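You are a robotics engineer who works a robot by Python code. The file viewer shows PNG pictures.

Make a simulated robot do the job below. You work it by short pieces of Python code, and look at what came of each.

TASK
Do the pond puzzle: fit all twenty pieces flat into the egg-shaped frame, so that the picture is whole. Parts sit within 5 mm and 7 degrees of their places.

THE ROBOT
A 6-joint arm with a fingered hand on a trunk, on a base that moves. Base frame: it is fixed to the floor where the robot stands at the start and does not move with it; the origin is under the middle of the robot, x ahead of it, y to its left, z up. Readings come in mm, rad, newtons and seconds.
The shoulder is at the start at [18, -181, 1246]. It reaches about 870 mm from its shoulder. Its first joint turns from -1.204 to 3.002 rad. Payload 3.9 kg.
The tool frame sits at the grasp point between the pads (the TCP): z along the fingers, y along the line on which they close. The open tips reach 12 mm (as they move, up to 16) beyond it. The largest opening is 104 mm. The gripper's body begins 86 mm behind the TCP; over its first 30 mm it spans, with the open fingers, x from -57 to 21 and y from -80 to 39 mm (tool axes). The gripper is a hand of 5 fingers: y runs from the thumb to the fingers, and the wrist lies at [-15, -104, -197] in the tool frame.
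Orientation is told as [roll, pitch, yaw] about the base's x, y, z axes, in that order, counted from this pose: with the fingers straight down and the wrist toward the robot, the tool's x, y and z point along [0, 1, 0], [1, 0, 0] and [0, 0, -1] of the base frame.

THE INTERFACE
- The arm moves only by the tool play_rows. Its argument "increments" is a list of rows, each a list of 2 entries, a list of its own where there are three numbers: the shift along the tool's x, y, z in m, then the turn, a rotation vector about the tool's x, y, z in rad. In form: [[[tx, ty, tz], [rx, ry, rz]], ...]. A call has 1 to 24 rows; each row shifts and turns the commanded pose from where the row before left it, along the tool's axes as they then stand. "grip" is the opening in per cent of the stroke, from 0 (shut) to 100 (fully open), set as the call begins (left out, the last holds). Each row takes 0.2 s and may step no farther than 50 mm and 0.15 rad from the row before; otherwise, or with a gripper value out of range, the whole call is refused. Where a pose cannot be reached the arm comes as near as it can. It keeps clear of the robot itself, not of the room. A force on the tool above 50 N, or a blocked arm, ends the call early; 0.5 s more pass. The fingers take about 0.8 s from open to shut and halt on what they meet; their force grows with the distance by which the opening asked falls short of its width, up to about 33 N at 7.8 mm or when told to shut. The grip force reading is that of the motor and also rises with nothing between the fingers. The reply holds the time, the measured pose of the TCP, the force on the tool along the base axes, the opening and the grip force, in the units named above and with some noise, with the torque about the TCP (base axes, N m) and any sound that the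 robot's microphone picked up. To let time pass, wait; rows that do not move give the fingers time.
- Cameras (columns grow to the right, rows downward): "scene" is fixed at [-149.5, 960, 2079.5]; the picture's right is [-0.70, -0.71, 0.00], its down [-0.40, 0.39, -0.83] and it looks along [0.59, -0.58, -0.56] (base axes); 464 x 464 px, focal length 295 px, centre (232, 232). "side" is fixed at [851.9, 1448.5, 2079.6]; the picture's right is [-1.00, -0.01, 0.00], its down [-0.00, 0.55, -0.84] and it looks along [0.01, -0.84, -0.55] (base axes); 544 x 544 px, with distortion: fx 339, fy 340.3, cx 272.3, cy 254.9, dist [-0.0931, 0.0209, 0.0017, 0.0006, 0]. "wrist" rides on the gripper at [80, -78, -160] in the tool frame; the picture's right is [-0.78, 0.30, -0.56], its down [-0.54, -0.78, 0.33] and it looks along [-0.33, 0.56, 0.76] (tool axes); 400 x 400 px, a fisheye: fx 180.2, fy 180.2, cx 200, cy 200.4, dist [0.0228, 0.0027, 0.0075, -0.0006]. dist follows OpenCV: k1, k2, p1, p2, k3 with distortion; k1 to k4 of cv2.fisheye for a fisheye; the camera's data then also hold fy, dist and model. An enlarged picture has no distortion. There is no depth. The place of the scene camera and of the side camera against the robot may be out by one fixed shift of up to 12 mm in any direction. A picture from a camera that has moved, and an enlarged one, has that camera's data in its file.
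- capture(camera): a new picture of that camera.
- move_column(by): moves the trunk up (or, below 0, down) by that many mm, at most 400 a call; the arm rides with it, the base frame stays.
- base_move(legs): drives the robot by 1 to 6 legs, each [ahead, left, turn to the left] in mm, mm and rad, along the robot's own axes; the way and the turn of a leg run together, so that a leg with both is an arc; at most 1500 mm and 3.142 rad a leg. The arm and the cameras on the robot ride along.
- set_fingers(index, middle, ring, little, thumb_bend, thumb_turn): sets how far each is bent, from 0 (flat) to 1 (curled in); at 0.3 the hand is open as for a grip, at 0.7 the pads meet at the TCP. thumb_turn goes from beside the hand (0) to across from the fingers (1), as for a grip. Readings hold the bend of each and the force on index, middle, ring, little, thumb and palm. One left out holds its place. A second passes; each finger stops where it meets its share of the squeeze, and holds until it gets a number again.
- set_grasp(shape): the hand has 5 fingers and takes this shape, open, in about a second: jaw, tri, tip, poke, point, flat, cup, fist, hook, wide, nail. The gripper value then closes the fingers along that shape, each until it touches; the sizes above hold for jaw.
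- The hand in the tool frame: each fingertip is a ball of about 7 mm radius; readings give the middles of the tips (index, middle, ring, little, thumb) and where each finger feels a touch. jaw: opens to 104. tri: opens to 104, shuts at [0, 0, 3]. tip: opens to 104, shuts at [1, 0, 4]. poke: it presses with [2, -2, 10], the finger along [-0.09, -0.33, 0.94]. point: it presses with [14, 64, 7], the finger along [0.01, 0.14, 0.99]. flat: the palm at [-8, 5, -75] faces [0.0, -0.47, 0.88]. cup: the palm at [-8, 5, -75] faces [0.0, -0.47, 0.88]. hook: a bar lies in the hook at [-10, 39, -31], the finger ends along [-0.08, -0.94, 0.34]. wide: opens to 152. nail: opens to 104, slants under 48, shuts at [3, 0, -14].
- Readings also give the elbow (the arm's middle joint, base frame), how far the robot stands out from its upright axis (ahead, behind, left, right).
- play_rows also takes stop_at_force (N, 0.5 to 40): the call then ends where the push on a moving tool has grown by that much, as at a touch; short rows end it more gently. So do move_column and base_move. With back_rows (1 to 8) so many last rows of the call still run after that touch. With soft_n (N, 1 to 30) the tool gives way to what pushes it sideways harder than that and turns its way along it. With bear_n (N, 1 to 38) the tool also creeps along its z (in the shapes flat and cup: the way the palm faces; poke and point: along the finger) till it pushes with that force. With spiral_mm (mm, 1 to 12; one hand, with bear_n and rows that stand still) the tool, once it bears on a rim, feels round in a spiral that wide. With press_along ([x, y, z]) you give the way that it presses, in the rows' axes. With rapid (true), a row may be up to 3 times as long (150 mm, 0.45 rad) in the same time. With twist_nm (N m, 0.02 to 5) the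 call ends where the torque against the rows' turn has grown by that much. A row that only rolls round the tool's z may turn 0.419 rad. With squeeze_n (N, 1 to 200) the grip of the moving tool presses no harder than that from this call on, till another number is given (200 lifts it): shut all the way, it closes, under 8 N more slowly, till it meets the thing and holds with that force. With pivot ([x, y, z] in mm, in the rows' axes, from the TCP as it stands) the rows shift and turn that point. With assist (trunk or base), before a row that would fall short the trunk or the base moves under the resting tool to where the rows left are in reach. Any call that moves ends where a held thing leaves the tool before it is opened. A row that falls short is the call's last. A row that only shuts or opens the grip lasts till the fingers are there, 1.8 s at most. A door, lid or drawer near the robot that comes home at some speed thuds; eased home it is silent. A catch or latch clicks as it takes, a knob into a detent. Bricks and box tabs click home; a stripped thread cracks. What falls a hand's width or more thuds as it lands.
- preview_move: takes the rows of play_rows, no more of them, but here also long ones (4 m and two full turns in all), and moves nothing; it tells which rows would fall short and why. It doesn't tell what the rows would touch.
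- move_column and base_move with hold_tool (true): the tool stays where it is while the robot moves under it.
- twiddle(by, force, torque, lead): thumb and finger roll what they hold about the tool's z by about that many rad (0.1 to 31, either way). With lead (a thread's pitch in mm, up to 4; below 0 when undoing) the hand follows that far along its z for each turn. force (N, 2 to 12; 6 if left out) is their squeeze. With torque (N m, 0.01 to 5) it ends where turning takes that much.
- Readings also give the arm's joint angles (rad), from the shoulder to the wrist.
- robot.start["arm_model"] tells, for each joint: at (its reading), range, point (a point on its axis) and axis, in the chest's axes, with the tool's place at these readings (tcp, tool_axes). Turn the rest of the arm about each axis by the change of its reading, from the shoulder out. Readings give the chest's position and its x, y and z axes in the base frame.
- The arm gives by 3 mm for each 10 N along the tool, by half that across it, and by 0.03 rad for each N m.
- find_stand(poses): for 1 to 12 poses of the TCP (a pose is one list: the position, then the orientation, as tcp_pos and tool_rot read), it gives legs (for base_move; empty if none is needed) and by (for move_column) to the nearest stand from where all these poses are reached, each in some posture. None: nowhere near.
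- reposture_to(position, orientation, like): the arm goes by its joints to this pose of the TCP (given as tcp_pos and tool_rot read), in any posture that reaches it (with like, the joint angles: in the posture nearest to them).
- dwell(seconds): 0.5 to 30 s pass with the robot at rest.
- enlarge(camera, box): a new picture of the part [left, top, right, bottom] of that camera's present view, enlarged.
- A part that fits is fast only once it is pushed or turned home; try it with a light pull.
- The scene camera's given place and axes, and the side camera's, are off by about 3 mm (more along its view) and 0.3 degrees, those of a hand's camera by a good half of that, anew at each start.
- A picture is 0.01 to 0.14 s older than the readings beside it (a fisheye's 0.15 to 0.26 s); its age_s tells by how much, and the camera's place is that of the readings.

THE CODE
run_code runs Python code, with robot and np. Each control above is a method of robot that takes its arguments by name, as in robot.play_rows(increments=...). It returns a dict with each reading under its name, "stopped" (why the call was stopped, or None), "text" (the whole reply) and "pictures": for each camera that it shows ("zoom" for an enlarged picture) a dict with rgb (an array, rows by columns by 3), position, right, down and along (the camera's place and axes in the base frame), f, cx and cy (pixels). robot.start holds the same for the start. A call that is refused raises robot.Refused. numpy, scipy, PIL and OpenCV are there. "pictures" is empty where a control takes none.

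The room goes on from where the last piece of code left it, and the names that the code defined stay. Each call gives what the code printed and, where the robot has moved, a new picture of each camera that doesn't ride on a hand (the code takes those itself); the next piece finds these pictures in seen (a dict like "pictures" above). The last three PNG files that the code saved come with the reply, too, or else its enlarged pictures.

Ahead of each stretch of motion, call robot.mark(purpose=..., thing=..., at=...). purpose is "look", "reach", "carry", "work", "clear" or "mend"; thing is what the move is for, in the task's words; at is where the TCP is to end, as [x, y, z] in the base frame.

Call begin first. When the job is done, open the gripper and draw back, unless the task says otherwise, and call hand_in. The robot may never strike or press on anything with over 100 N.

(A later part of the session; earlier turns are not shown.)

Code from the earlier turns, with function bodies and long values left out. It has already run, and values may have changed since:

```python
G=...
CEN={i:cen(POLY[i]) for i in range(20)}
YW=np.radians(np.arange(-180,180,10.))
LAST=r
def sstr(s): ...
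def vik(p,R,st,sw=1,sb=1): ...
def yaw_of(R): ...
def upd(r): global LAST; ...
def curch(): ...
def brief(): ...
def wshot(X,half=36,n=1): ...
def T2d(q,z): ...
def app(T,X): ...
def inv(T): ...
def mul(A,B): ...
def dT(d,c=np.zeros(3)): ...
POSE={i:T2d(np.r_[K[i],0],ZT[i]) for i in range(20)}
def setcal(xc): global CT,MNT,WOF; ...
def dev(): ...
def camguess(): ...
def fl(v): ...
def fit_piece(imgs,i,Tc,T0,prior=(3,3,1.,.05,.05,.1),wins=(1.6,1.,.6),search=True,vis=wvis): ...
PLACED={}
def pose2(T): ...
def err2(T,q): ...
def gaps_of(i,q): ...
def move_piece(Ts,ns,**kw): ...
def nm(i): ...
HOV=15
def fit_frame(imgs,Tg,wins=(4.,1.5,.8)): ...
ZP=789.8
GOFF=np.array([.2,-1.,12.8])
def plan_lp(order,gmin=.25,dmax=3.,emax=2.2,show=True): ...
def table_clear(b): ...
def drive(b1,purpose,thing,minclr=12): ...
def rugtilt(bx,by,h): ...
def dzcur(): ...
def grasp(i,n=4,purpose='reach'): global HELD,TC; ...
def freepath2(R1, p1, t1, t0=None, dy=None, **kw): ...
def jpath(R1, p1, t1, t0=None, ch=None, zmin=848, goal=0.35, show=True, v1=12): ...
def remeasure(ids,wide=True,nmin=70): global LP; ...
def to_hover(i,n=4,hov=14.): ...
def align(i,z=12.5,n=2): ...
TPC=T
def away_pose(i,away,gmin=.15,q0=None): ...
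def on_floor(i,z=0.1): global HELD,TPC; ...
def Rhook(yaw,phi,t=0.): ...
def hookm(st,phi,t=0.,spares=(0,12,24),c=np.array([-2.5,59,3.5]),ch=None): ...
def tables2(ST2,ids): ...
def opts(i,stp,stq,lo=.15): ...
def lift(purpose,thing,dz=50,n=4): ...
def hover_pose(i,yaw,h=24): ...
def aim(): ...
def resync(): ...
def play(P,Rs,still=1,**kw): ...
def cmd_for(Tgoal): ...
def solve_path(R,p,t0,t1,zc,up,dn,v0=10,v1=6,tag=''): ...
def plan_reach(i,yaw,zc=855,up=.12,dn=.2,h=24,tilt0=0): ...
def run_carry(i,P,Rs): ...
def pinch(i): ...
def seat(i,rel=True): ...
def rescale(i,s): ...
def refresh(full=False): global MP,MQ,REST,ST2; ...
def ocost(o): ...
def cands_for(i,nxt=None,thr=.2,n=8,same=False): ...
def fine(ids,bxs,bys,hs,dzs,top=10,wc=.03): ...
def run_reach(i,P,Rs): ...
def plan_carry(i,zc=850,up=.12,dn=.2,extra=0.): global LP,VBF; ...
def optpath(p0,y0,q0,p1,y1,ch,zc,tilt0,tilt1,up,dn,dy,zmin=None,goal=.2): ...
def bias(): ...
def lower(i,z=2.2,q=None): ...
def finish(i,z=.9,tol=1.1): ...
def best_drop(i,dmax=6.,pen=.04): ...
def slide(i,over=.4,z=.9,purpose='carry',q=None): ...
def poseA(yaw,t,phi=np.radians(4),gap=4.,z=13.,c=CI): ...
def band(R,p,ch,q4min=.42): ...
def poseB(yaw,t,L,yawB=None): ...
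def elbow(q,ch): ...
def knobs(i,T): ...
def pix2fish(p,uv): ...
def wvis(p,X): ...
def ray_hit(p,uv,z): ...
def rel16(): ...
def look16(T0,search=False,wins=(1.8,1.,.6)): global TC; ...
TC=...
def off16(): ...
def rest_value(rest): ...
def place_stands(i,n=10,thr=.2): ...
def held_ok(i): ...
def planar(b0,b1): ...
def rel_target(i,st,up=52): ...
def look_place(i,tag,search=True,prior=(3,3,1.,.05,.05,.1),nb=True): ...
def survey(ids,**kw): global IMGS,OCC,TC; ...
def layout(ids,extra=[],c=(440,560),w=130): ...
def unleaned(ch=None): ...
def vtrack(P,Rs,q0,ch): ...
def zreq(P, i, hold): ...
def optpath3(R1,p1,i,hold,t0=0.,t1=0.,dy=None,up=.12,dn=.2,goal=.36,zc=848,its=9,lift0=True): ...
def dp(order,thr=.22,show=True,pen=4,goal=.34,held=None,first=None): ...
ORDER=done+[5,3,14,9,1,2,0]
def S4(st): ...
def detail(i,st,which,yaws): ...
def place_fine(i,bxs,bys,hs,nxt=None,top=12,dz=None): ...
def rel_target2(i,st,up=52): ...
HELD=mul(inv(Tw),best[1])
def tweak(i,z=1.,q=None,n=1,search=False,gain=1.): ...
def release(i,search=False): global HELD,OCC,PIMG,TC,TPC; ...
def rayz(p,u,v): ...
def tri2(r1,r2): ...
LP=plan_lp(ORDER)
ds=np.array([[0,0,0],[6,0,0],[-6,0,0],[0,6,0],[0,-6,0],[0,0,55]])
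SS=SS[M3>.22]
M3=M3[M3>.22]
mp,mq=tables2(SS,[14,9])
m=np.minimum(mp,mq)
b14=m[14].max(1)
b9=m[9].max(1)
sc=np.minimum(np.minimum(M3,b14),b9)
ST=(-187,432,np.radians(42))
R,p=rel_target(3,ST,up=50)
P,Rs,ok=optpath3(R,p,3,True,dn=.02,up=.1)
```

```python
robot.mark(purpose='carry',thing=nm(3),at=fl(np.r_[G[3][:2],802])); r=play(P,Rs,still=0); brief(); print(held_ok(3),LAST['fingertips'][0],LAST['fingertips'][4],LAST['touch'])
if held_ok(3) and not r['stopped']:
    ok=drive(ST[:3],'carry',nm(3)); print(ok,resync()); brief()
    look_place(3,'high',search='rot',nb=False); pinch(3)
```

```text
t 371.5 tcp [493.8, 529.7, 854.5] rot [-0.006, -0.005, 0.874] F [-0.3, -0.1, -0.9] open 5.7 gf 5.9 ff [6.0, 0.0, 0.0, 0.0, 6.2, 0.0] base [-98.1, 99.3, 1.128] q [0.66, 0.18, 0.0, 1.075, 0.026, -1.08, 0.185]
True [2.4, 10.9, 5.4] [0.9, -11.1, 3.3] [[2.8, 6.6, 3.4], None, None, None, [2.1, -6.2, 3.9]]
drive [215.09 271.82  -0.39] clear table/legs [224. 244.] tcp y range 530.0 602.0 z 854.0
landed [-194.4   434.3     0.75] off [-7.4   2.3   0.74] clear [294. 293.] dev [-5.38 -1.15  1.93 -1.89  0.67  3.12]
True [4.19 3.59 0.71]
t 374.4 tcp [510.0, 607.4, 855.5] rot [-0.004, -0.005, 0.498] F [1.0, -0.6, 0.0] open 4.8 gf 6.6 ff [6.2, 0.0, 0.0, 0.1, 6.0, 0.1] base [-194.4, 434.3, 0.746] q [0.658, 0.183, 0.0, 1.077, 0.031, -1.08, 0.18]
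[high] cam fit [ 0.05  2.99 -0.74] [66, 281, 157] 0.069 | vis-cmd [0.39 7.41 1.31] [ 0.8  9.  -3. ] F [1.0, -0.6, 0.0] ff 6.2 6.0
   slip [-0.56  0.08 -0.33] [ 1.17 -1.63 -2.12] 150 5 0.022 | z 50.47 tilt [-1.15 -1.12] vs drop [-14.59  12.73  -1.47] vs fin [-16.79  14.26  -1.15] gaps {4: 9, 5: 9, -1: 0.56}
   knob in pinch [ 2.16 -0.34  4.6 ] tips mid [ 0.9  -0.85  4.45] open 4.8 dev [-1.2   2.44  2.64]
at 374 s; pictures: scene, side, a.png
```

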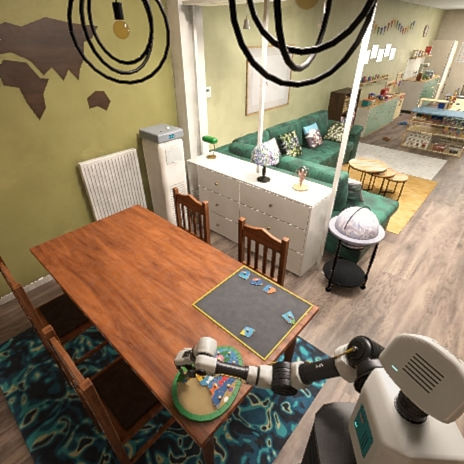

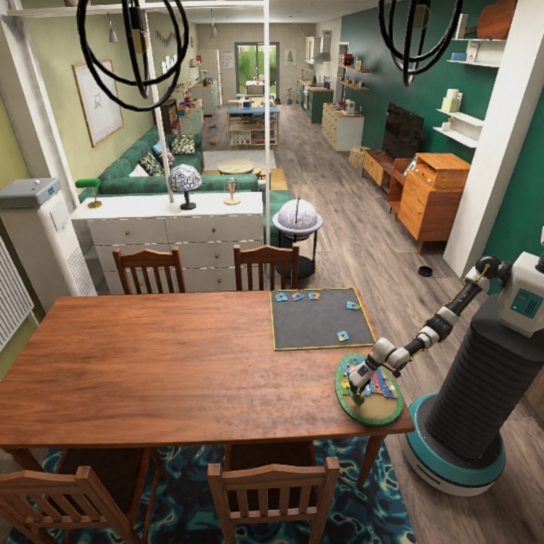

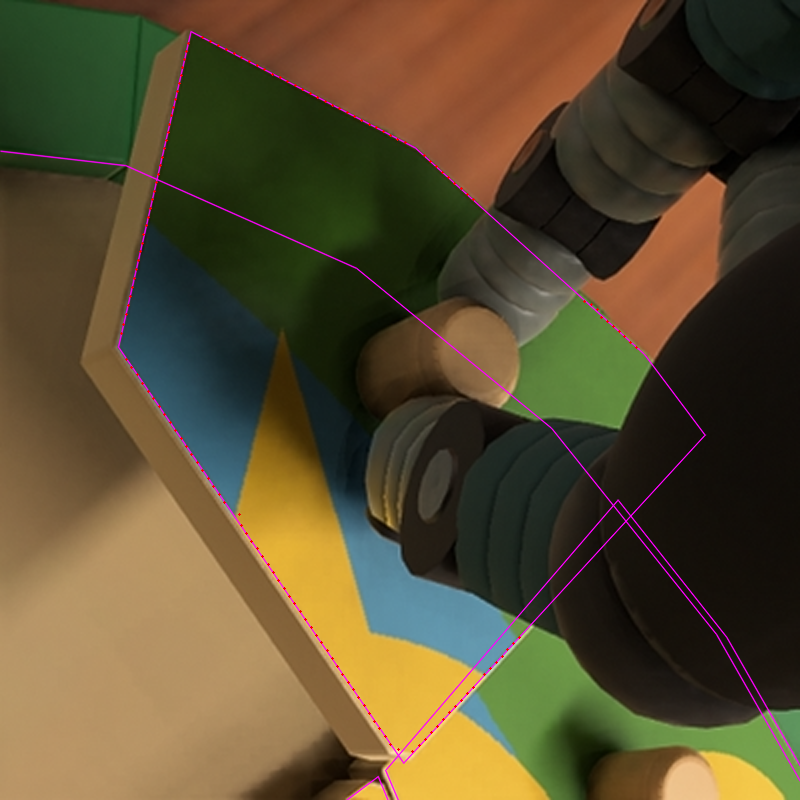

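```python
QD=best_drop(3,dmax=6); LP[3]['drop']=QD
to_hover(3,n=4,hov=14.5); print(err2(TPC,QD),gaps_of(3,pose2(TPC))); print(dev())
```

```text
drop [-5.03  3.26  0.31] {4: 4.02, 5: 2.71, -1: 2.7}
to hover [ 12.09 -10.67 -35.97]
t 376.2 tcp [522.4, 595.1, 817.0] rot [-0.013, 0.025, 0.521] F [-0.1, 0.1, -0.6] open 4.8 gf 5.9 ff [6.0, 0.0, 0.0, 0.1, 6.0, 0.1] base [-194.4, 434.2, 0.746] q [0.705, 0.202, 0.0, 0.883, 0.073, -0.96, 0.115]
[hover] cam fit [-0.69  2.36  1.88] [18, 257, 140] 0.047 | vis-cmd [0.03 5.07 1.17] [ 2.1  5.9 -2.4] F [-0.1, 0.1, -0.6] ff 6.0 6.0
   neighbours moved  4:[-0.03 -0.16  0.02](101,0.07)
   slip [ 0.36 -0.14 -0.46] [-0.73 -0.87 -0.09] 151 5 0.03 | z 13.88 tilt [-1.04  0.64] vs drop [-2.8  -0.72 -0.05] vs fin [-5.    0.85  0.28] gaps {4: 1.68, 5: 0.29, -1: 4.07}
   knob in pinch [ 2.03 -0.15  5.05]
[ 0.05 -2.46 -0.04] {4: 1.68, 5: 0.29, -1: 4.07}
[-0.88  0.81  0.11 -3.17  2.84 -0.67]
at 376 s; pictures: scene, side, a.png
```

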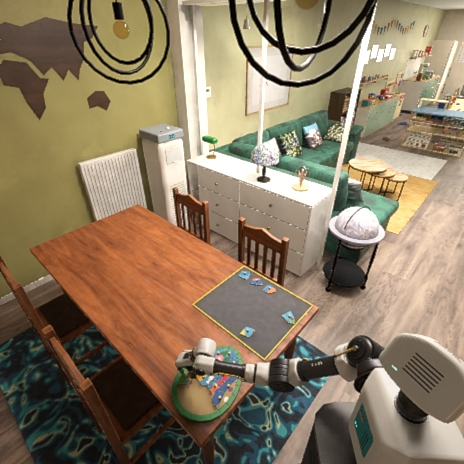

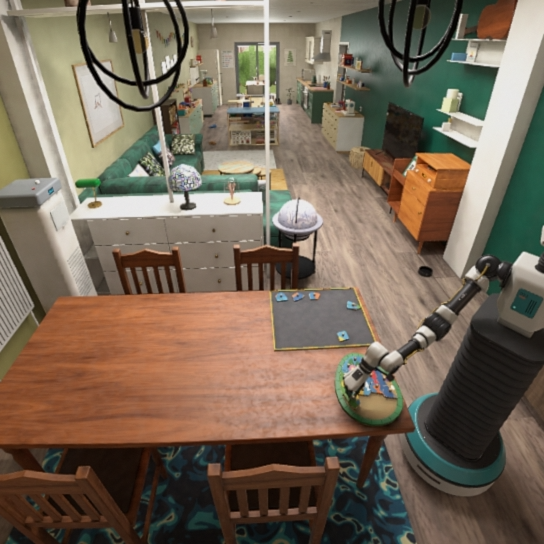

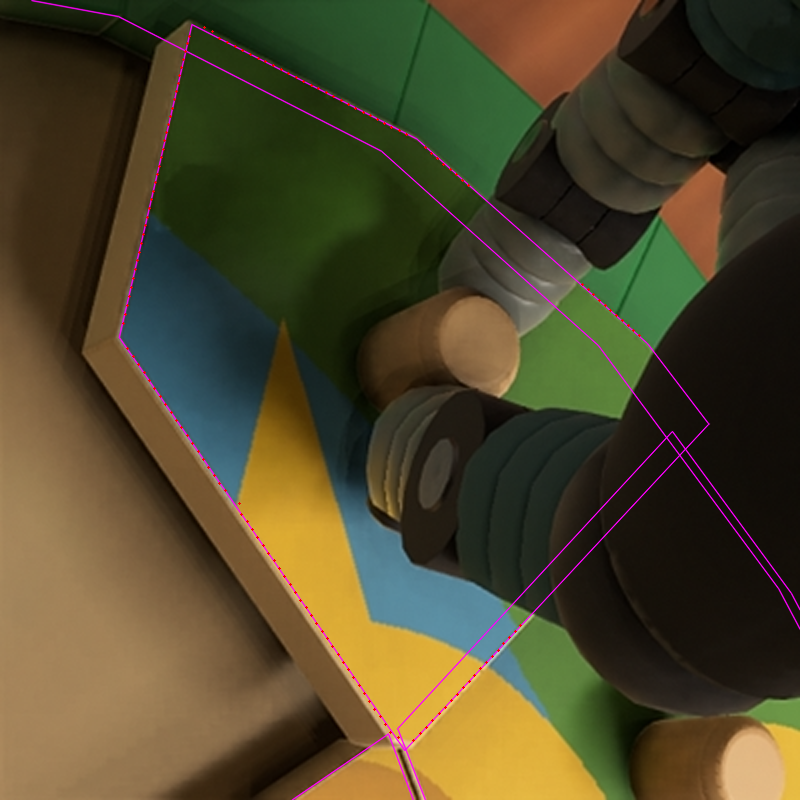

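```python
r=lower(3,z=2.0,q=QD+[0,-.5,0]); pinch(3); print(err2(TPC,QD))
```

```text
[down] cam fit [-0.5   0.9   0.77] [18, 237, 121] 0.038 | vis-cmd [-0.25  4.06  0.53] [ 5.7  3.7 -3.3] F [-0.7, 1.0, -0.1] ff 6.1 6.0
   neighbours moved  4:[-0.08  0.19  0.07](113,0.07)
   slip [-0.02 -0.03 -0.  ] [-0.08  0.   -0.04] 149 5 0.023 | z 1.36 tilt [-0.13 -0.13] vs drop [-3.08  0.23 -0.11] vs fin [-5.28  1.7   0.19] gaps {4: 2.4, 5: 1.23, -1: 3.72}
   knob in pinch [ 2.03 -0.18  5.06] tips mid [ 0.9  -0.85  4.45] open 4.8 dev [-1.3   1.21  0.55]
[-0.27 -1.49 -0.1 ]
at 377 s; pictures: scene, side, a.png
```

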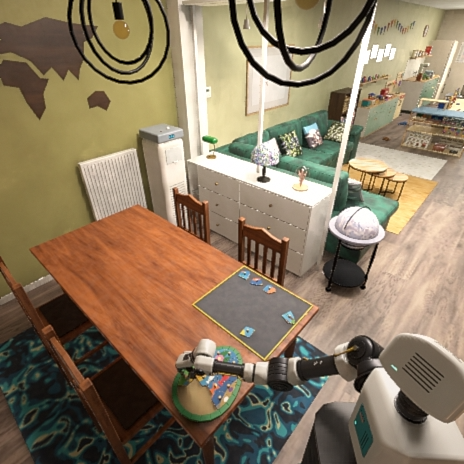

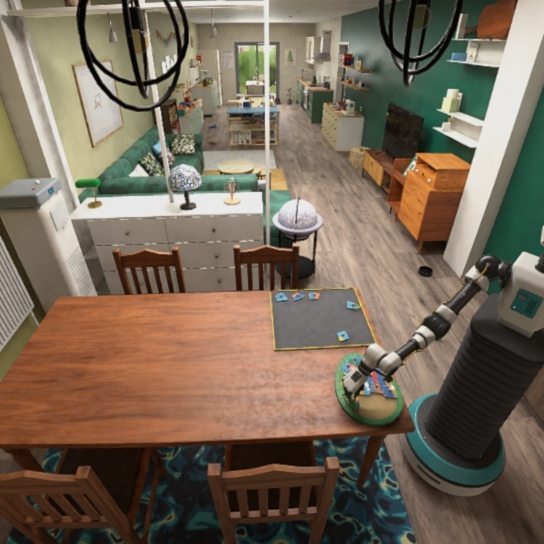

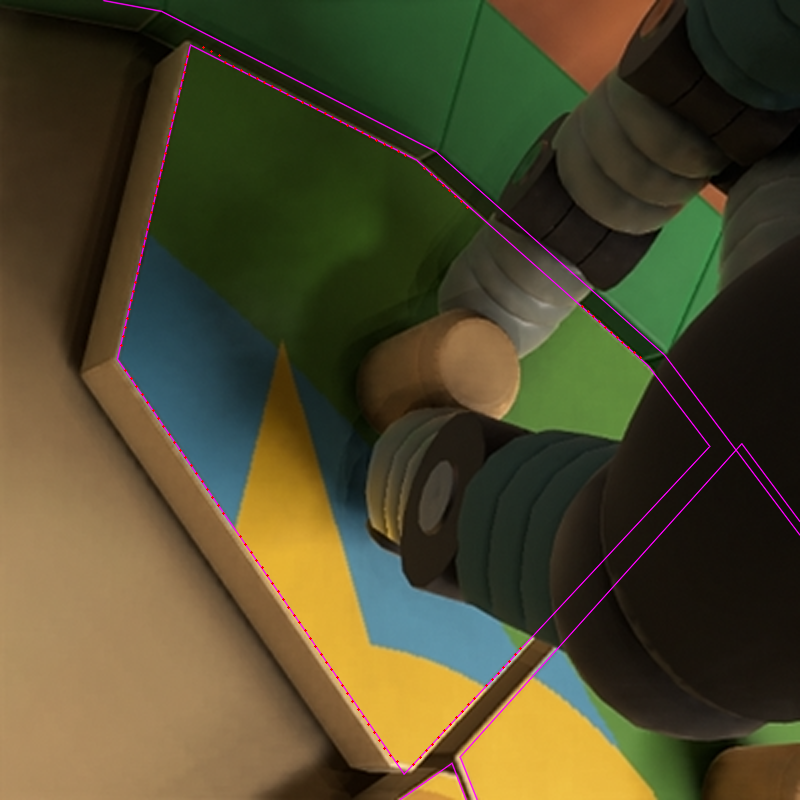

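```python
def slide(i,over=.2,z=.9,purpose='carry',q=None,search=False):
    q=LP[i]['fin'].copy() if q is None else q.copy(); d=q[:2]-pose2(TPC)[:2]; L=np.linalg.norm(d); q[:2]+=d/L*over*min(1,L); z0=TPC[1][2]-ZP
    robot.mark(purpose=purpose,thing=nm(i),at=fl(cmd_for(T2d(q,ZP+z))[1]))
    q1=q.copy(); q1[:2]-=d*.3
    r=move_piece([T2d(q1,ZP+max(z+.5,min(z0,2.))),T2d(q,ZP+z)],[2 if L>3.5 else 1,1],stop_at_force=2.5); look_place(i,'slid',search=search); pinch(i); return r
r=slide(3,z=.8)
```

```text
[slid] cam fit [-1.34  5.03 -4.33] [56, 226, 28] 0.127 | vis-cmd [-0.36  7.64 -4.08] [-32.2 -53.7 -22.9] F [-0.8, 0.3, 0.1] ff 5.7 6.6
   neighbours moved  4:none
   slip [ 0.09 -0.04 -0.02] [-0.05  0.79  0.1 ] 148 5 0.028 | z -4.0 tilt [-2.47  2.25] vs drop [ 3.23  1.5  -1.3 ] vs fin [ 1.03  2.97 -1.01] gaps {4: 2.59, 5: 3.81, -1: -2.92}
   knob in pinch [ 1.9  -0.    5.08] tips mid [ 0.9  -0.85  4.45] open 4.8 dev [-0.4   0.45  1.31]
at 379 s; pictures: scene, side, a.png
```

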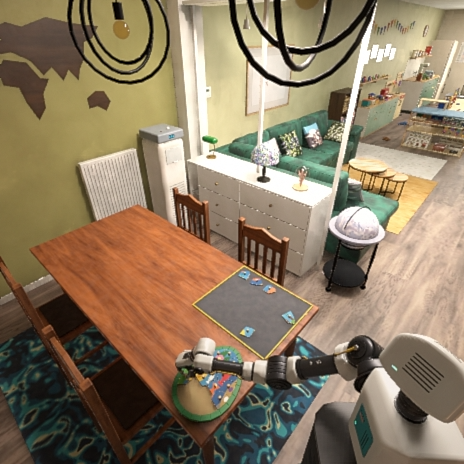

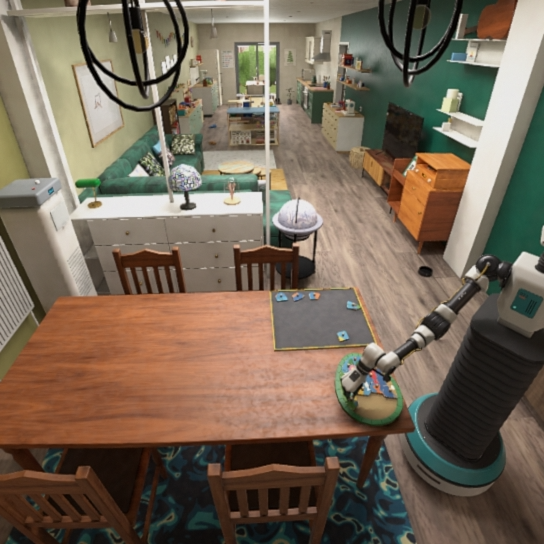

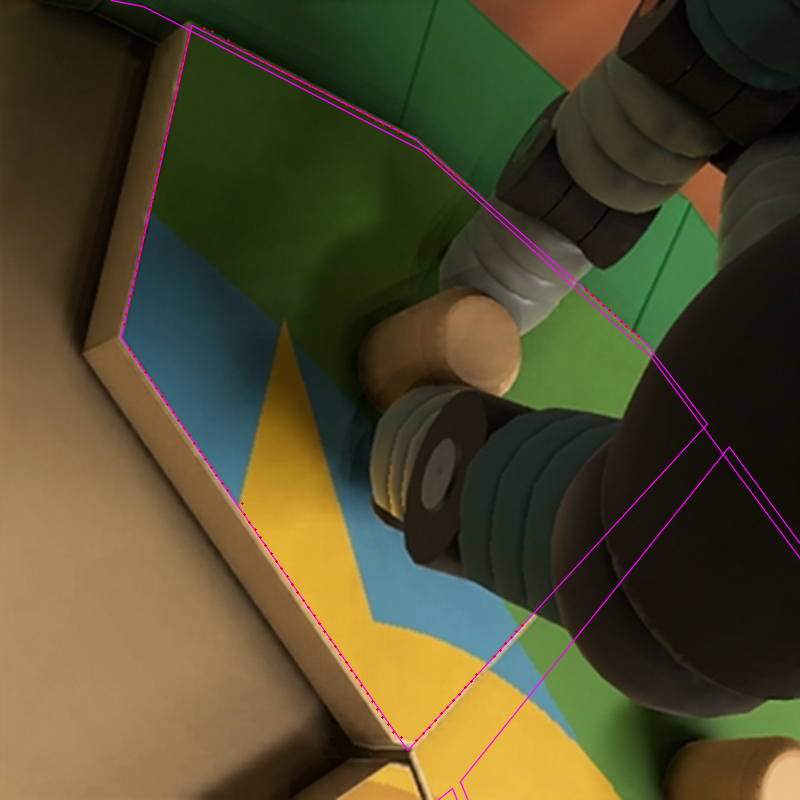

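```python
print(WOF)
Tg=camguess(); print(Tg[1]-TC[1])
```

```text
(array([[ 1.,  0.,  0.],
       [-0.,  1.,  0.],
       [-0., -0.,  1.]]), array([-0.27,  3.18, -0.49]))
[  9.16 -13.7   11.41]
at 379 s; pictures: none, as the robot has not moved
```

```python
_fit_frame0=fit_frame
DLAST=np.array([-.5,.9,.77,0,0,0])
def fit_frame(imgs,Tg,wins=None):
    global DLAST
    c=Tg[1]+Tg[0][:,2]*200; best=None
    for d00,w in ((DLAST,(1.6,1.,.8)),(np.zeros(6),(2.5,1.2,.8)),(np.zeros(6),(4.,1.5,.8))):
        T0=mul(dT(np.r_[d00[:3],0,0,0],c),Tg); Tc,d,n,rs=_fit_frame0(imgs,T0,w); d=d+np.r_[d00[:3],0,0,0]
        sc=(n[0]+n[1]+.5*n[2])*(1-min(rs,.25)*3)-np.sum((d[3:]/.012)**2)*10
        if best is None or sc>best[0]: best=(sc,Tc,d,n,rs)
    DLAST=best[2].copy()
    return best[1:]
look_place(3,'refit',search=False); pinch(3)
```

```text
[refit] cam fit [-1.16  0.76  0.28] [6, 243, 114] 0.035 | vis-cmd [-0.01  3.15  0.79] [ 7.8  0.7 -0.1] F [-0.8, 0.3, 0.1] ff 5.7 6.6
   neighbours moved  4:[-0.04 -0.59  0.07](104,0.08)
   slip [-0.07 -0.04  0.17] [-0.09 -0.06 -0.04] 149 5 0.029 | z 1.21 tilt [0.56 0.03] vs drop [ 2.65 -2.48 -0.02] vs fin [ 0.45 -0.91  0.31] gaps {4: -0.1, 5: -0.64, -1: -0.28}
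   knob in pinch [ 1.92 -0.09  4.91] tips mid [ 0.9  -0.85  4.45] open 4.8 dev [-0.4   0.45  1.31]
at 379 s; pictures: a.png
```

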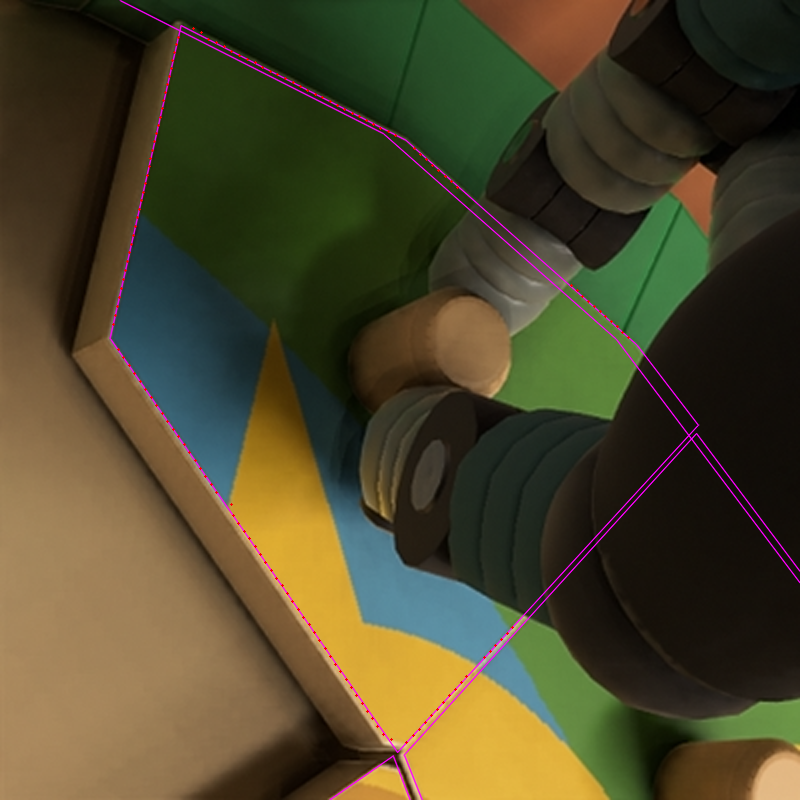

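```python
release(3)
LP=plan_lp(ORDER); REST=[i for i in ORDER if i not in PLACED]
detail(14,curch(),'pick',[50,60,70,80,90]); detail(14,curch(),'place',[50,60,70,80,90])
detail(9,curch(),'pick',[-140,-130,-120,-110]); detail(9,curch(),'place',[-140,-130,-120,-110])
```

```text
[open] cam fit [-0.67  1.35  0.28] [4, 230, 113] 0.031 | vis-cmd [0.67 3.73 0.6 ] [7.8 1.3 0. ] F [-0.8, 0.2, 0.7] ff 0.0 0.0
   neighbours moved  4:[ 0.02 -0.05 -0.1 ](112,0.08)
   slip [-0.63 -0.04 -0.12] [ 0.13 -0.29 -0.45] 141 6 0.02 | z -0.31 tilt [-0.25 -0.14] vs drop [ 2.69 -1.92 -0.46] vs fin [ 0.49 -0.35 -0.13] gaps {4: 0.3, 5: 0.05, -1: -0.12}
placed 3 vs nominal [ 0.92 -1.17 -0.52] {4: 0.27, 5: 0.08, -1: 0.0}
clearances {14: 2.0, 9: 1.62, 1: 1.55, 2: 1.6, 0: 1.31} slack 0.0
14 pick here 50 m [0.94 0.28 1.75 2.52] q [-0.05  1.06  0.    1.16  1.55 -0.78 -0.72]
14 pick here 60 m [0.98 0.4  1.71 2.46] q [ 0.09  1.03  0.    1.01  1.62 -0.95 -1.02]
14 pick here 70 m [0.78 0.47 1.66 2.44] q [ 0.28  0.98  0.    0.82  1.58 -1.14 -1.29]
14 pick here 80 m [0.43 0.12 1.66 2.6 ] q [ 0.59  0.91  0.    0.47  1.41 -1.34 -1.61]
14 pick here 90 m [ 0.07 -0.43  1.77  2.77] q [ 0.9   0.85  0.    0.1   1.17 -1.47 -1.94]
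14 place here 50 m [0.18 0.33 0.92 2.51] q [ 0.99 -0.02  0.    0.21 -0.65 -1.36  1.93]
14 place here 60 m [0.27 0.54 0.65 2.15] q [ 0.93 -0.01  0.    0.31 -0.68 -1.29  1.78]
14 place here 70 m [0.39 1.03 0.45 1.92] q [ 0.8  -0.    0.    0.57 -0.67 -1.28  1.55]
14 place here 80 m [0.41 1.22 0.31 1.75] q [ 0.71  0.01  0.    0.73 -0.63 -1.23  1.35]
14 place here 90 m [0.42 1.29 0.22 1.62] q [ 0.64  0.02  0.    0.86 -0.57 -1.17  1.16]
9 pick here -140 m [0.16 0.21 1.56 2.34] q [ 0.39  0.91  0.    0.48  0.45 -1.69  2.38]
9 pick here -130 m [0.22 0.4  1.56 2.27] q [ 0.21  0.94  0.    0.69  0.53 -1.68  2.35]
9 pick here -120 m [0.32 0.37 1.61 2.3 ] q [-0.    0.99  0.    0.92  0.62 -1.65  2.34]
9 pick here -110 m [0.44 0.24 1.7  2.43] q [-0.18  1.04  0.    1.08  0.68 -1.57  2.31]
9 place here -140 m [0.55 0.99 0.56 1.78] q [ 0.71  0.15  0.    0.88  0.31 -0.95 -0.32]
9 place here -130 m [0.58 0.9  0.66 1.88] q [ 0.76  0.18  0.    0.8   0.46 -0.99 -0.57]
9 place here -120 m [0.61 0.68 0.79 2.04] q [ 0.85  0.21  0.    0.66  0.6  -1.02 -0.82]
9 place here -110 m [0.58 0.6  0.94 2.27] q [ 0.89  0.22  0.    0.62  0.68 -1.11 -1.02]
at 380 s; pictures: scene, side, a.png
```

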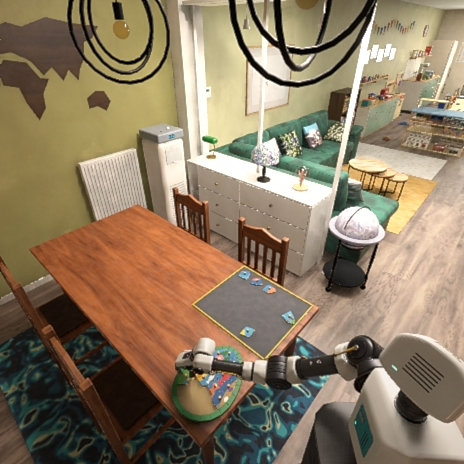

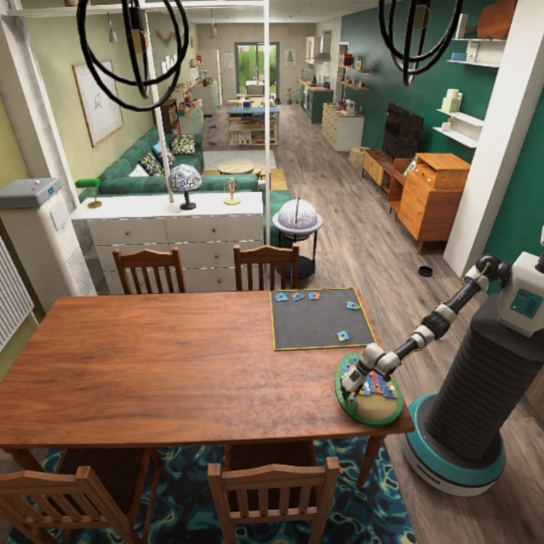

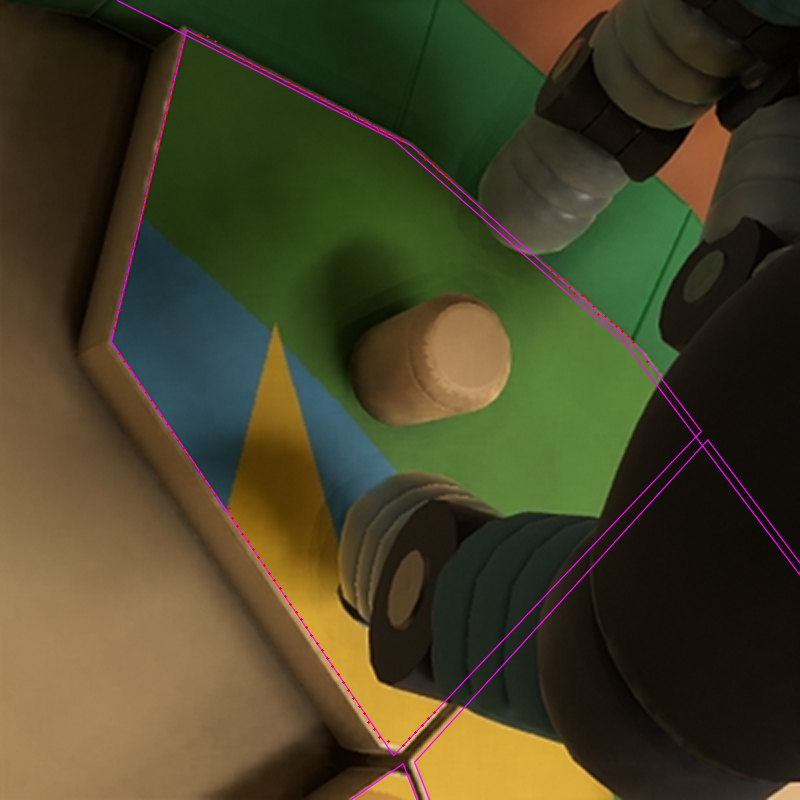

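```python
P,Rs,ok=plan_reach(14,np.radians(68),zc=848,up=.2)
print(ok)
for a,b in zip(P,Rs): print(a.round(0),round(np.degrees(yaw_of(b))))
```

```text
reach 14 yaw 68 margin [0.61 0.49 0.64 1.62] turn 38 0 0 rows 15 len 404.0 q [ 0.15  1.07  0.    0.98  1.67 -1.08 -1.16] every row is in reach
True
[529. 594. 820.] 30
[529. 588. 839.] 30
[526. 557. 845.] 34
[524. 519. 847.] 38
[521. 478. 848.] 42
[518. 437. 848.] 46
[515. 395. 848.] 50
[512. 354. 848.] 54
[509. 315. 848.] 58
[506. 282. 847.] 62
[505. 256. 846.] 65
[503. 235. 844.] 67
[502. 222. 840.] 68
[502. 222. 832.] 68
[502. 222. 825.] 68
at 380 s; pictures: scene, side
```

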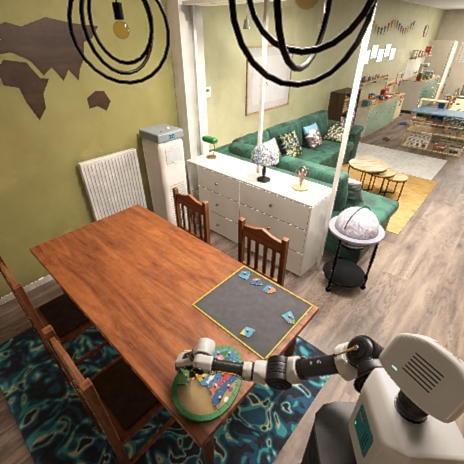

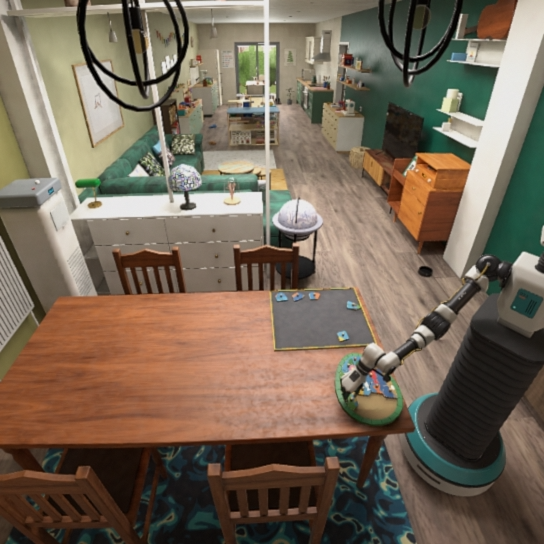

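```python
ok=run_reach(14,P,Rs); print(ok)
```

```text
t 384.1 tcp [503.1, 220.4, 825.2] rot [-0.001, -0.002, 1.188] F [-0.1, 0.9, 0.0] open 29.8 gf 0.1 ff [0.0, 0.0, 0.1, 0.1, 0.0, 0.1] base [-194.4, 434.2, 0.746] q [0.131, 1.079, 0.0, 1.005, 1.674, -1.072, -1.138]
dev [ 1.02 -1.89  0.19  1.48 -1.68  1.18]
[hover 14] ids [14] cam fit [-0.03  1.14  0.01] bias [0.] vis-cmd [1.56 1.19 0.05] knob in tool [ 1.72 -0.09 38.03] shape change 0.15 scale 1.0003
True
at 384 s; pictures: scene, side, c.png
```

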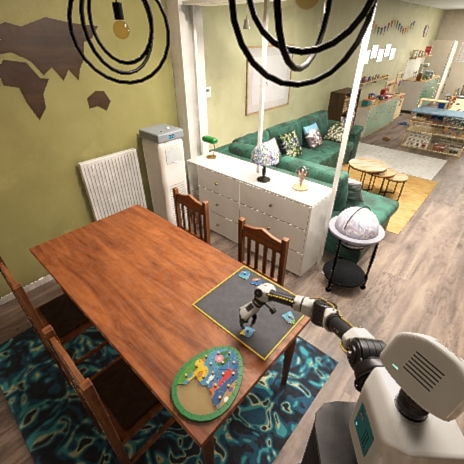

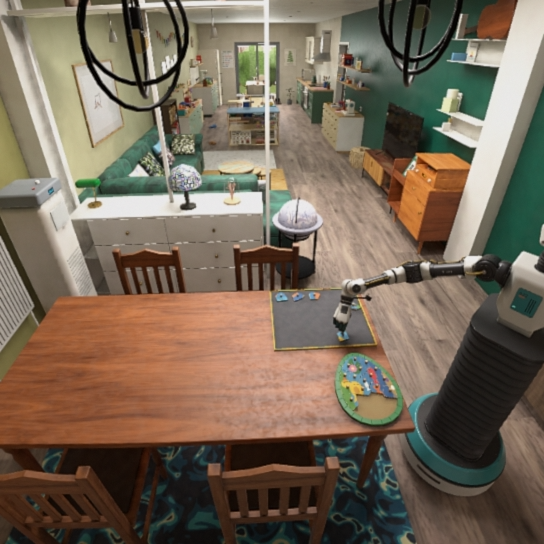

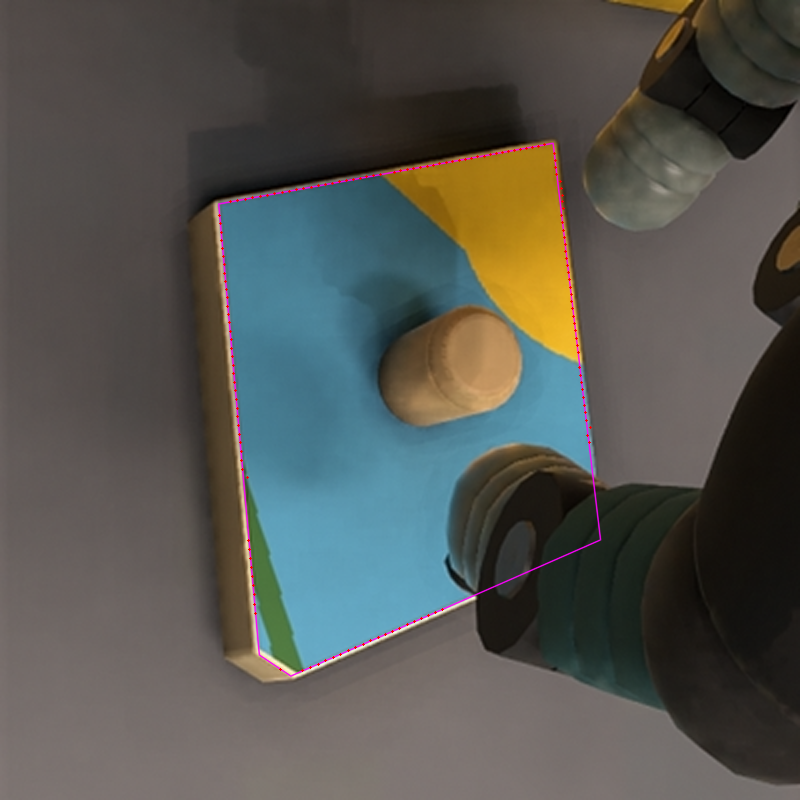

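```python
GOFF[0]=0.
ok=grasp(14); print(ok); pinch(14); print(LAST['finger forces'])
LP=plan_lp(ORDER); QD=best_drop(14,dmax=4.5); LP[14]['drop']=QD
R,p=mul(T2d(QD,ZP+HOV),inv(HELD)); p=p-np.array([0,3.6,.5]); print(p,np.degrees(yaw_of(R)),vik(p,R,curch()))
P,Rs,ok=solve_path(R,p,0,0,848,.14,.2,v1=6,tag='carry 14'); print(ok)
for a,b in zip(P,Rs): print(a.round(0),round(np.degrees(yaw_of(b))))
```

```text
before closing: knob off the pinch (across, along, down) [-1.23 -1.83 -1.18] tips [ 0.2 22.   3.6] [  0.2 -22.7   2.5]
   before closing: knob off the pinch (across, along, down) [-0.36  0.83 -1.46] tips [ 0.2 22.   3.6] [  0.2 -22.7   2.5]
t 388.5 tcp [501.6, 222.5, 799.0] rot [-0.001, -0.002, 1.188] F [0.0, -0.5, 0.5] open 9.7 gf 5.9 ff [5.3, 0.1, 0.0, 0.0, 5.4, 0.0] base [-194.4, 434.2, 0.746] q [0.187, 1.014, 0.0, 0.92, 1.625, -1.08, -1.203]
tips [2.3, 10.5, 3.7] [-0.3, -11.6, 3.3] touch [[-0.4, 6.9, 4.1], None, None, None, [0.5, -5.9, 2.5]]
   in hand: moved [1.   0.21 0.03] [-0.37  0.69  1.49] 117 0.012 knob at pinch height [-1.28  0.5   2.02]
True
   knob in pinch [-1.28  0.5   2.02] tips mid [ 1.   -0.55  3.5 ] open 9.7 dev [ 0.26  0.82 -1.95]
[5.3, 0.1, 0.0, 0.0, 5.4, 0.0]
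clearances {14: 2.0, 9: 1.61, 1: 1.53, 2: 1.6, 0: 1.28} slack 0.0
drop [-2.9   3.22  0.  ] {3: 3.01, 4: 5.68, 5: 3.0}
[471.21 597.41 815.6 ] -39.696650491067004 (array([ 0.83, -0.01,  0.  ,  0.55, -0.68, -1.34,  1.6 ]), array([0.39, 1.01, 0.59, 2.07, 9.  ]))
carry 14 margin [0.39 0.41 0.22 1.26] turn -108 0 0 rows 18 len 412.0 q [ 0.82 -0.01  0.    0.57 -0.67 -1.34  1.59] every row is in reach
True
[501. 222. 815.] 68
[501. 231. 833.] 65
[498. 259. 841.] 57
[496. 288. 845.] 49
[494. 317. 847.] 41
[491. 346. 848.] 32
[489. 374. 848.] 24
[487. 403. 848.] 16
[484. 432. 848.] 8
[482. 461. 848.] -1
[480. 490. 848.] -9
[478. 518. 848.] -17
[475. 547. 847.] -25
[473. 574. 845.] -33
[471. 594. 841.] -39
[471. 597. 829.] -40
[471. 597. 822.] -40
[471. 597. 816.] -40
at 389 s; pictures: scene, side, b.png
```

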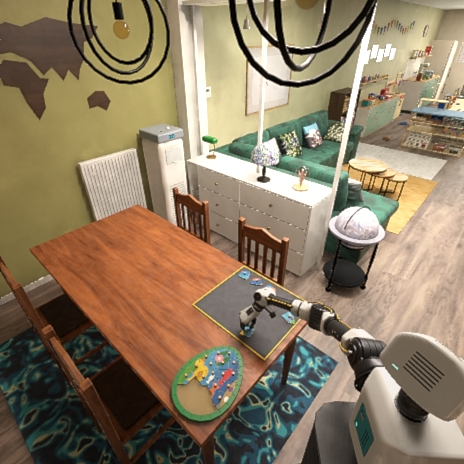

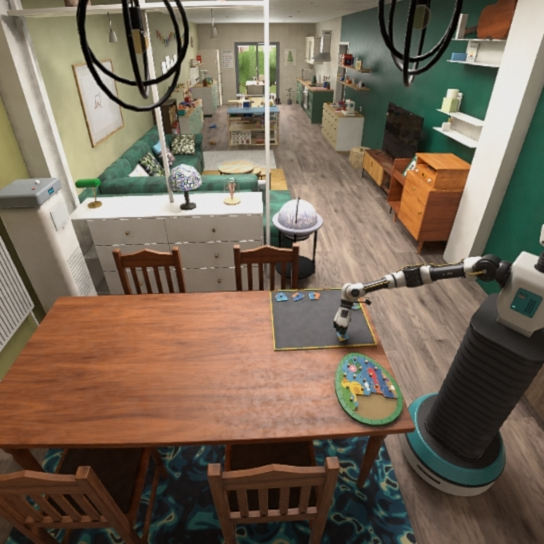

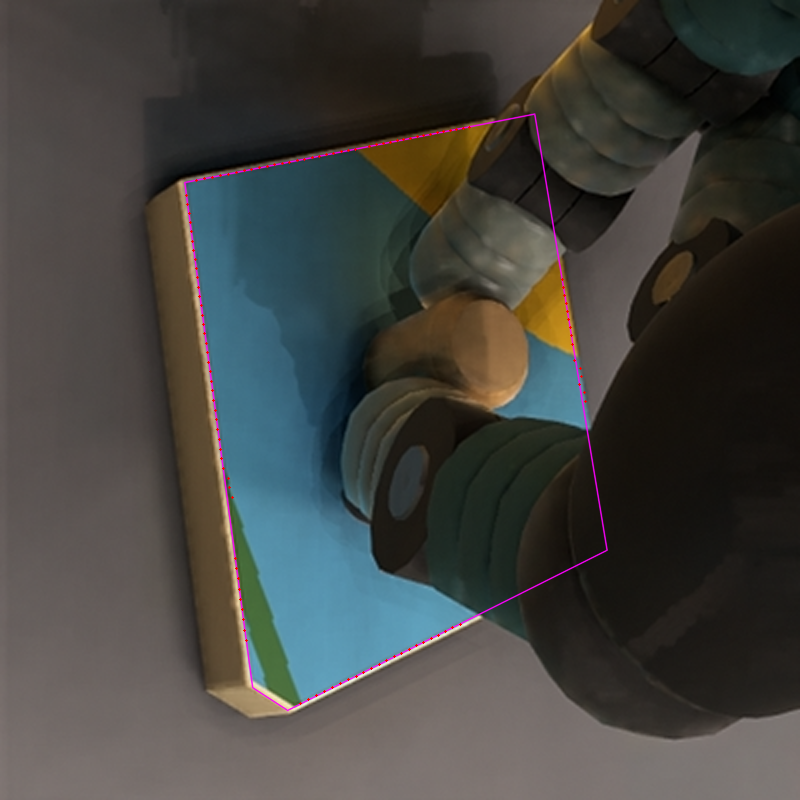

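```python
upd(robot.dwell(seconds=.5)); brief(); print(LAST['fingertips'][0],LAST['fingertips'][4],LAST['touch'])
Tw=mul(TC,inv(CT)); p_=wshot(POSE[14][1],38,2); T,d,m,r=fit_piece([p_],14,TC,mul(Tw,HELD),search=False); print(d[:3],np.degrees(d[3:]),app(mul(inv(Tw),T),np.r_[CEN[14],9.3]))
```

```text
t 389.0 tcp [501.5, 222.5, 799.0] rot [-0.001, -0.002, 1.188] F [-0.6, 0.4, 0.0] open 7.9 gf 6.3 ff [6.2, 0.0, 0.1, 0.0, 6.3, 0.1] base [-194.4, 434.2, 0.746] q [0.187, 1.014, 0.0, 0.92, 1.625, -1.08, -1.203]
[1.7, 12.1, 3.3] [0.4, -11.0, 2.9] [[0.6, 7.5, 4.1], None, None, None, [-0.1, -5.3, 3.2]]
[ 0.21  0.61 -0.44] [ 0.36 -0.32  0.85] [-1.22  1.07  2.46]
at 389 s; pictures: scene, side, 2429_zoom.png, 2430_zoom.png
```

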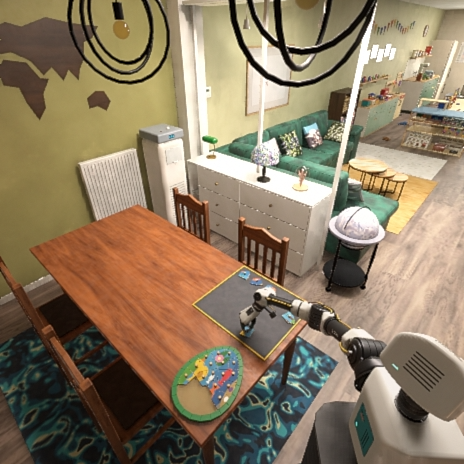

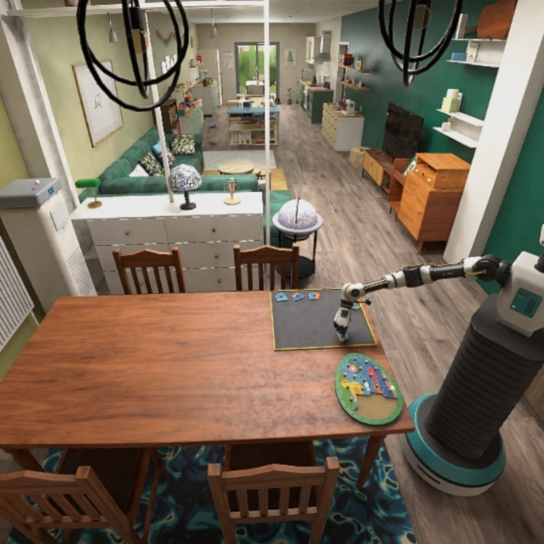

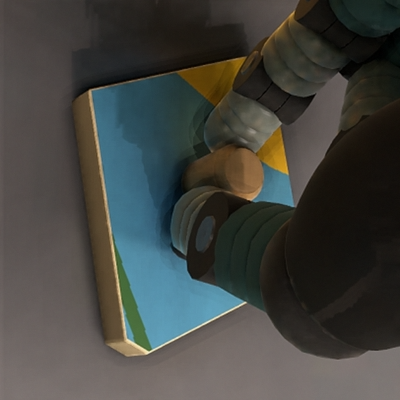

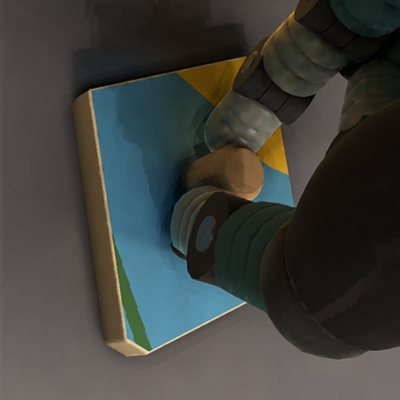

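```python
HELD=mul(inv(Tw),T)
ok=run_carry(14,P,Rs); print(ok,err2(TPC,QD))
```

```text
t 394.0 tcp [470.5, 598.3, 816.9] rot [-0.007, -0.015, -0.691] F [-0.1, -0.8, -0.3] open 8.7 gf 6.2 ff [5.9, 0.1, 0.0, 0.0, 5.8, 0.0] base [-194.4, 434.2, 0.746] q [0.815, -0.014, 0.0, 0.585, -0.686, -1.351, 1.588]
dev [-0.71  0.89  1.3   0.06 -3.33  1.81]
[hover] cam fit [0.87 1.33 0.57] [227, 467, 201] 0.067 | vis-cmd [1.82 4.36 1.18] [ 7.6 -4.9 -2.6] F [-0.1, -0.8, -0.3] ff 5.9 5.8
   neighbours moved  11:unseen 7:unseen 12:unseen 15:none 4:[-0.28 -0.3  -0.51](119,0.07) 13:unseen 19:unseen 17:unseen 8:[-0.03 -0.67  0.18](55,0.05) 10:none 16:[-0.17 -0.37  0.18](133,0.08) 18:unseen 6:[-0.05 -0.22 -0.13](104,0.08) 5:unseen 3:[ 0.19 -0.27 -0.09](161,0.02)
   slip [-0.09 -0.2  -0.33] [ 0.59  0.29 -1.83] 110 5 0.035 | z 14.9 tilt [-0.24 -0.6 ] vs drop [ 1.07  1.52 -1.02] vs fin [-0.77  3.56 -1.02] gaps {3: 0.5, 4: 3.96, 5: 3.29}
   knob in pinch [-1.48  1.22  2.79] tips mid [1.35 1.05 3.05] open 8.7 dev [-0.71  0.89  1.3 ]
True [ 2.3   0.28 -1.14]
at 394 s; pictures: scene, side, a.png
```

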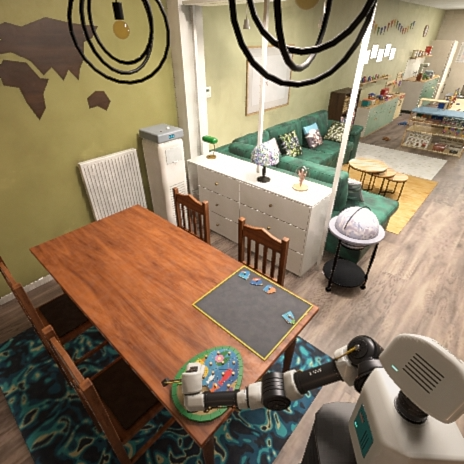

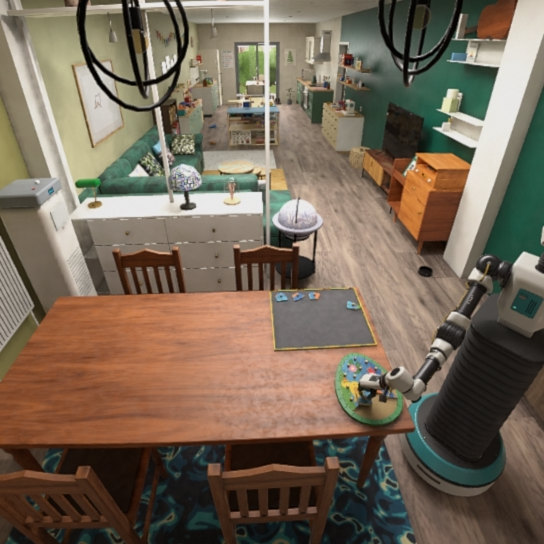

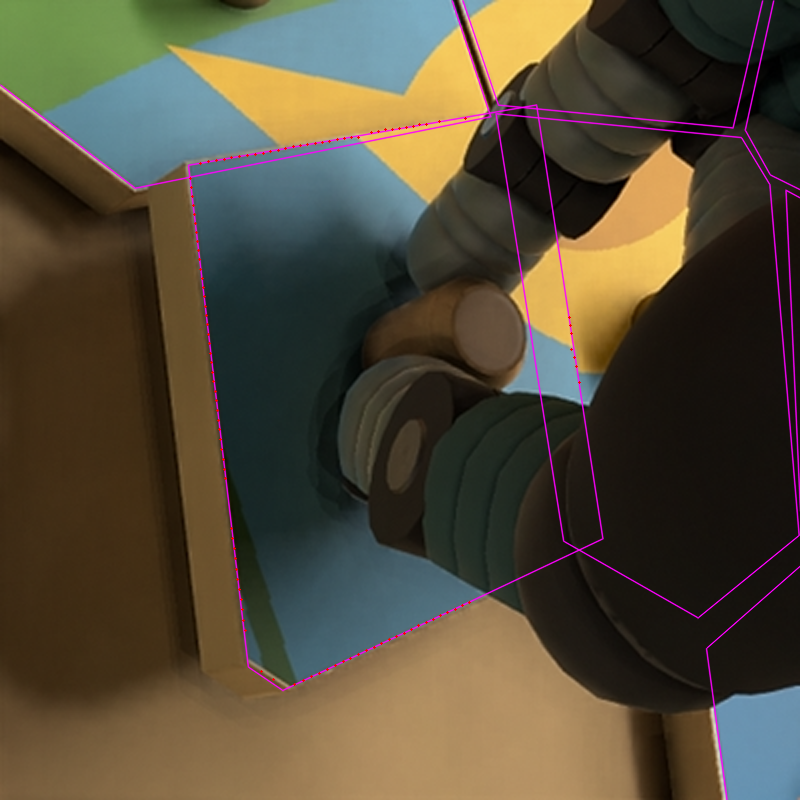

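```python
r=lower(14,z=2.0,q=QD+[.4,0,0]); pinch(14); print(err2(TPC,QD))
```

```text
[down] cam fit [0.22 1.01 0.99] [180, 413, 190] 0.07 | vis-cmd [1.83 4.52 0.02] [12.5 -2.2 -4.8] F [0.3, -0.3, -0.3] ff 5.9 5.9
   neighbours moved  5:unseen 3:[-0.04  0.08  0.  ](156,0.02)
   slip [ 3.13 -0.53  0.15] [-0.88  0.12 -0.35] 102 3 0.023 | z 0.98 tilt [0.27 0.6 ] vs drop [ 2.3   0.92 -0.38] vs fin [ 0.46  2.96 -0.38] gaps {3: -0.48, 4: 2.4, 5: 3.27}
   knob in pinch [0.19 3.92 2.66] tips mid [1.35 1.05 3.05] open 8.7 dev [-0.02  1.42 -0.28]
[ 3.5  -0.31 -0.48]
at 396 s; pictures: scene, side, a.png
```

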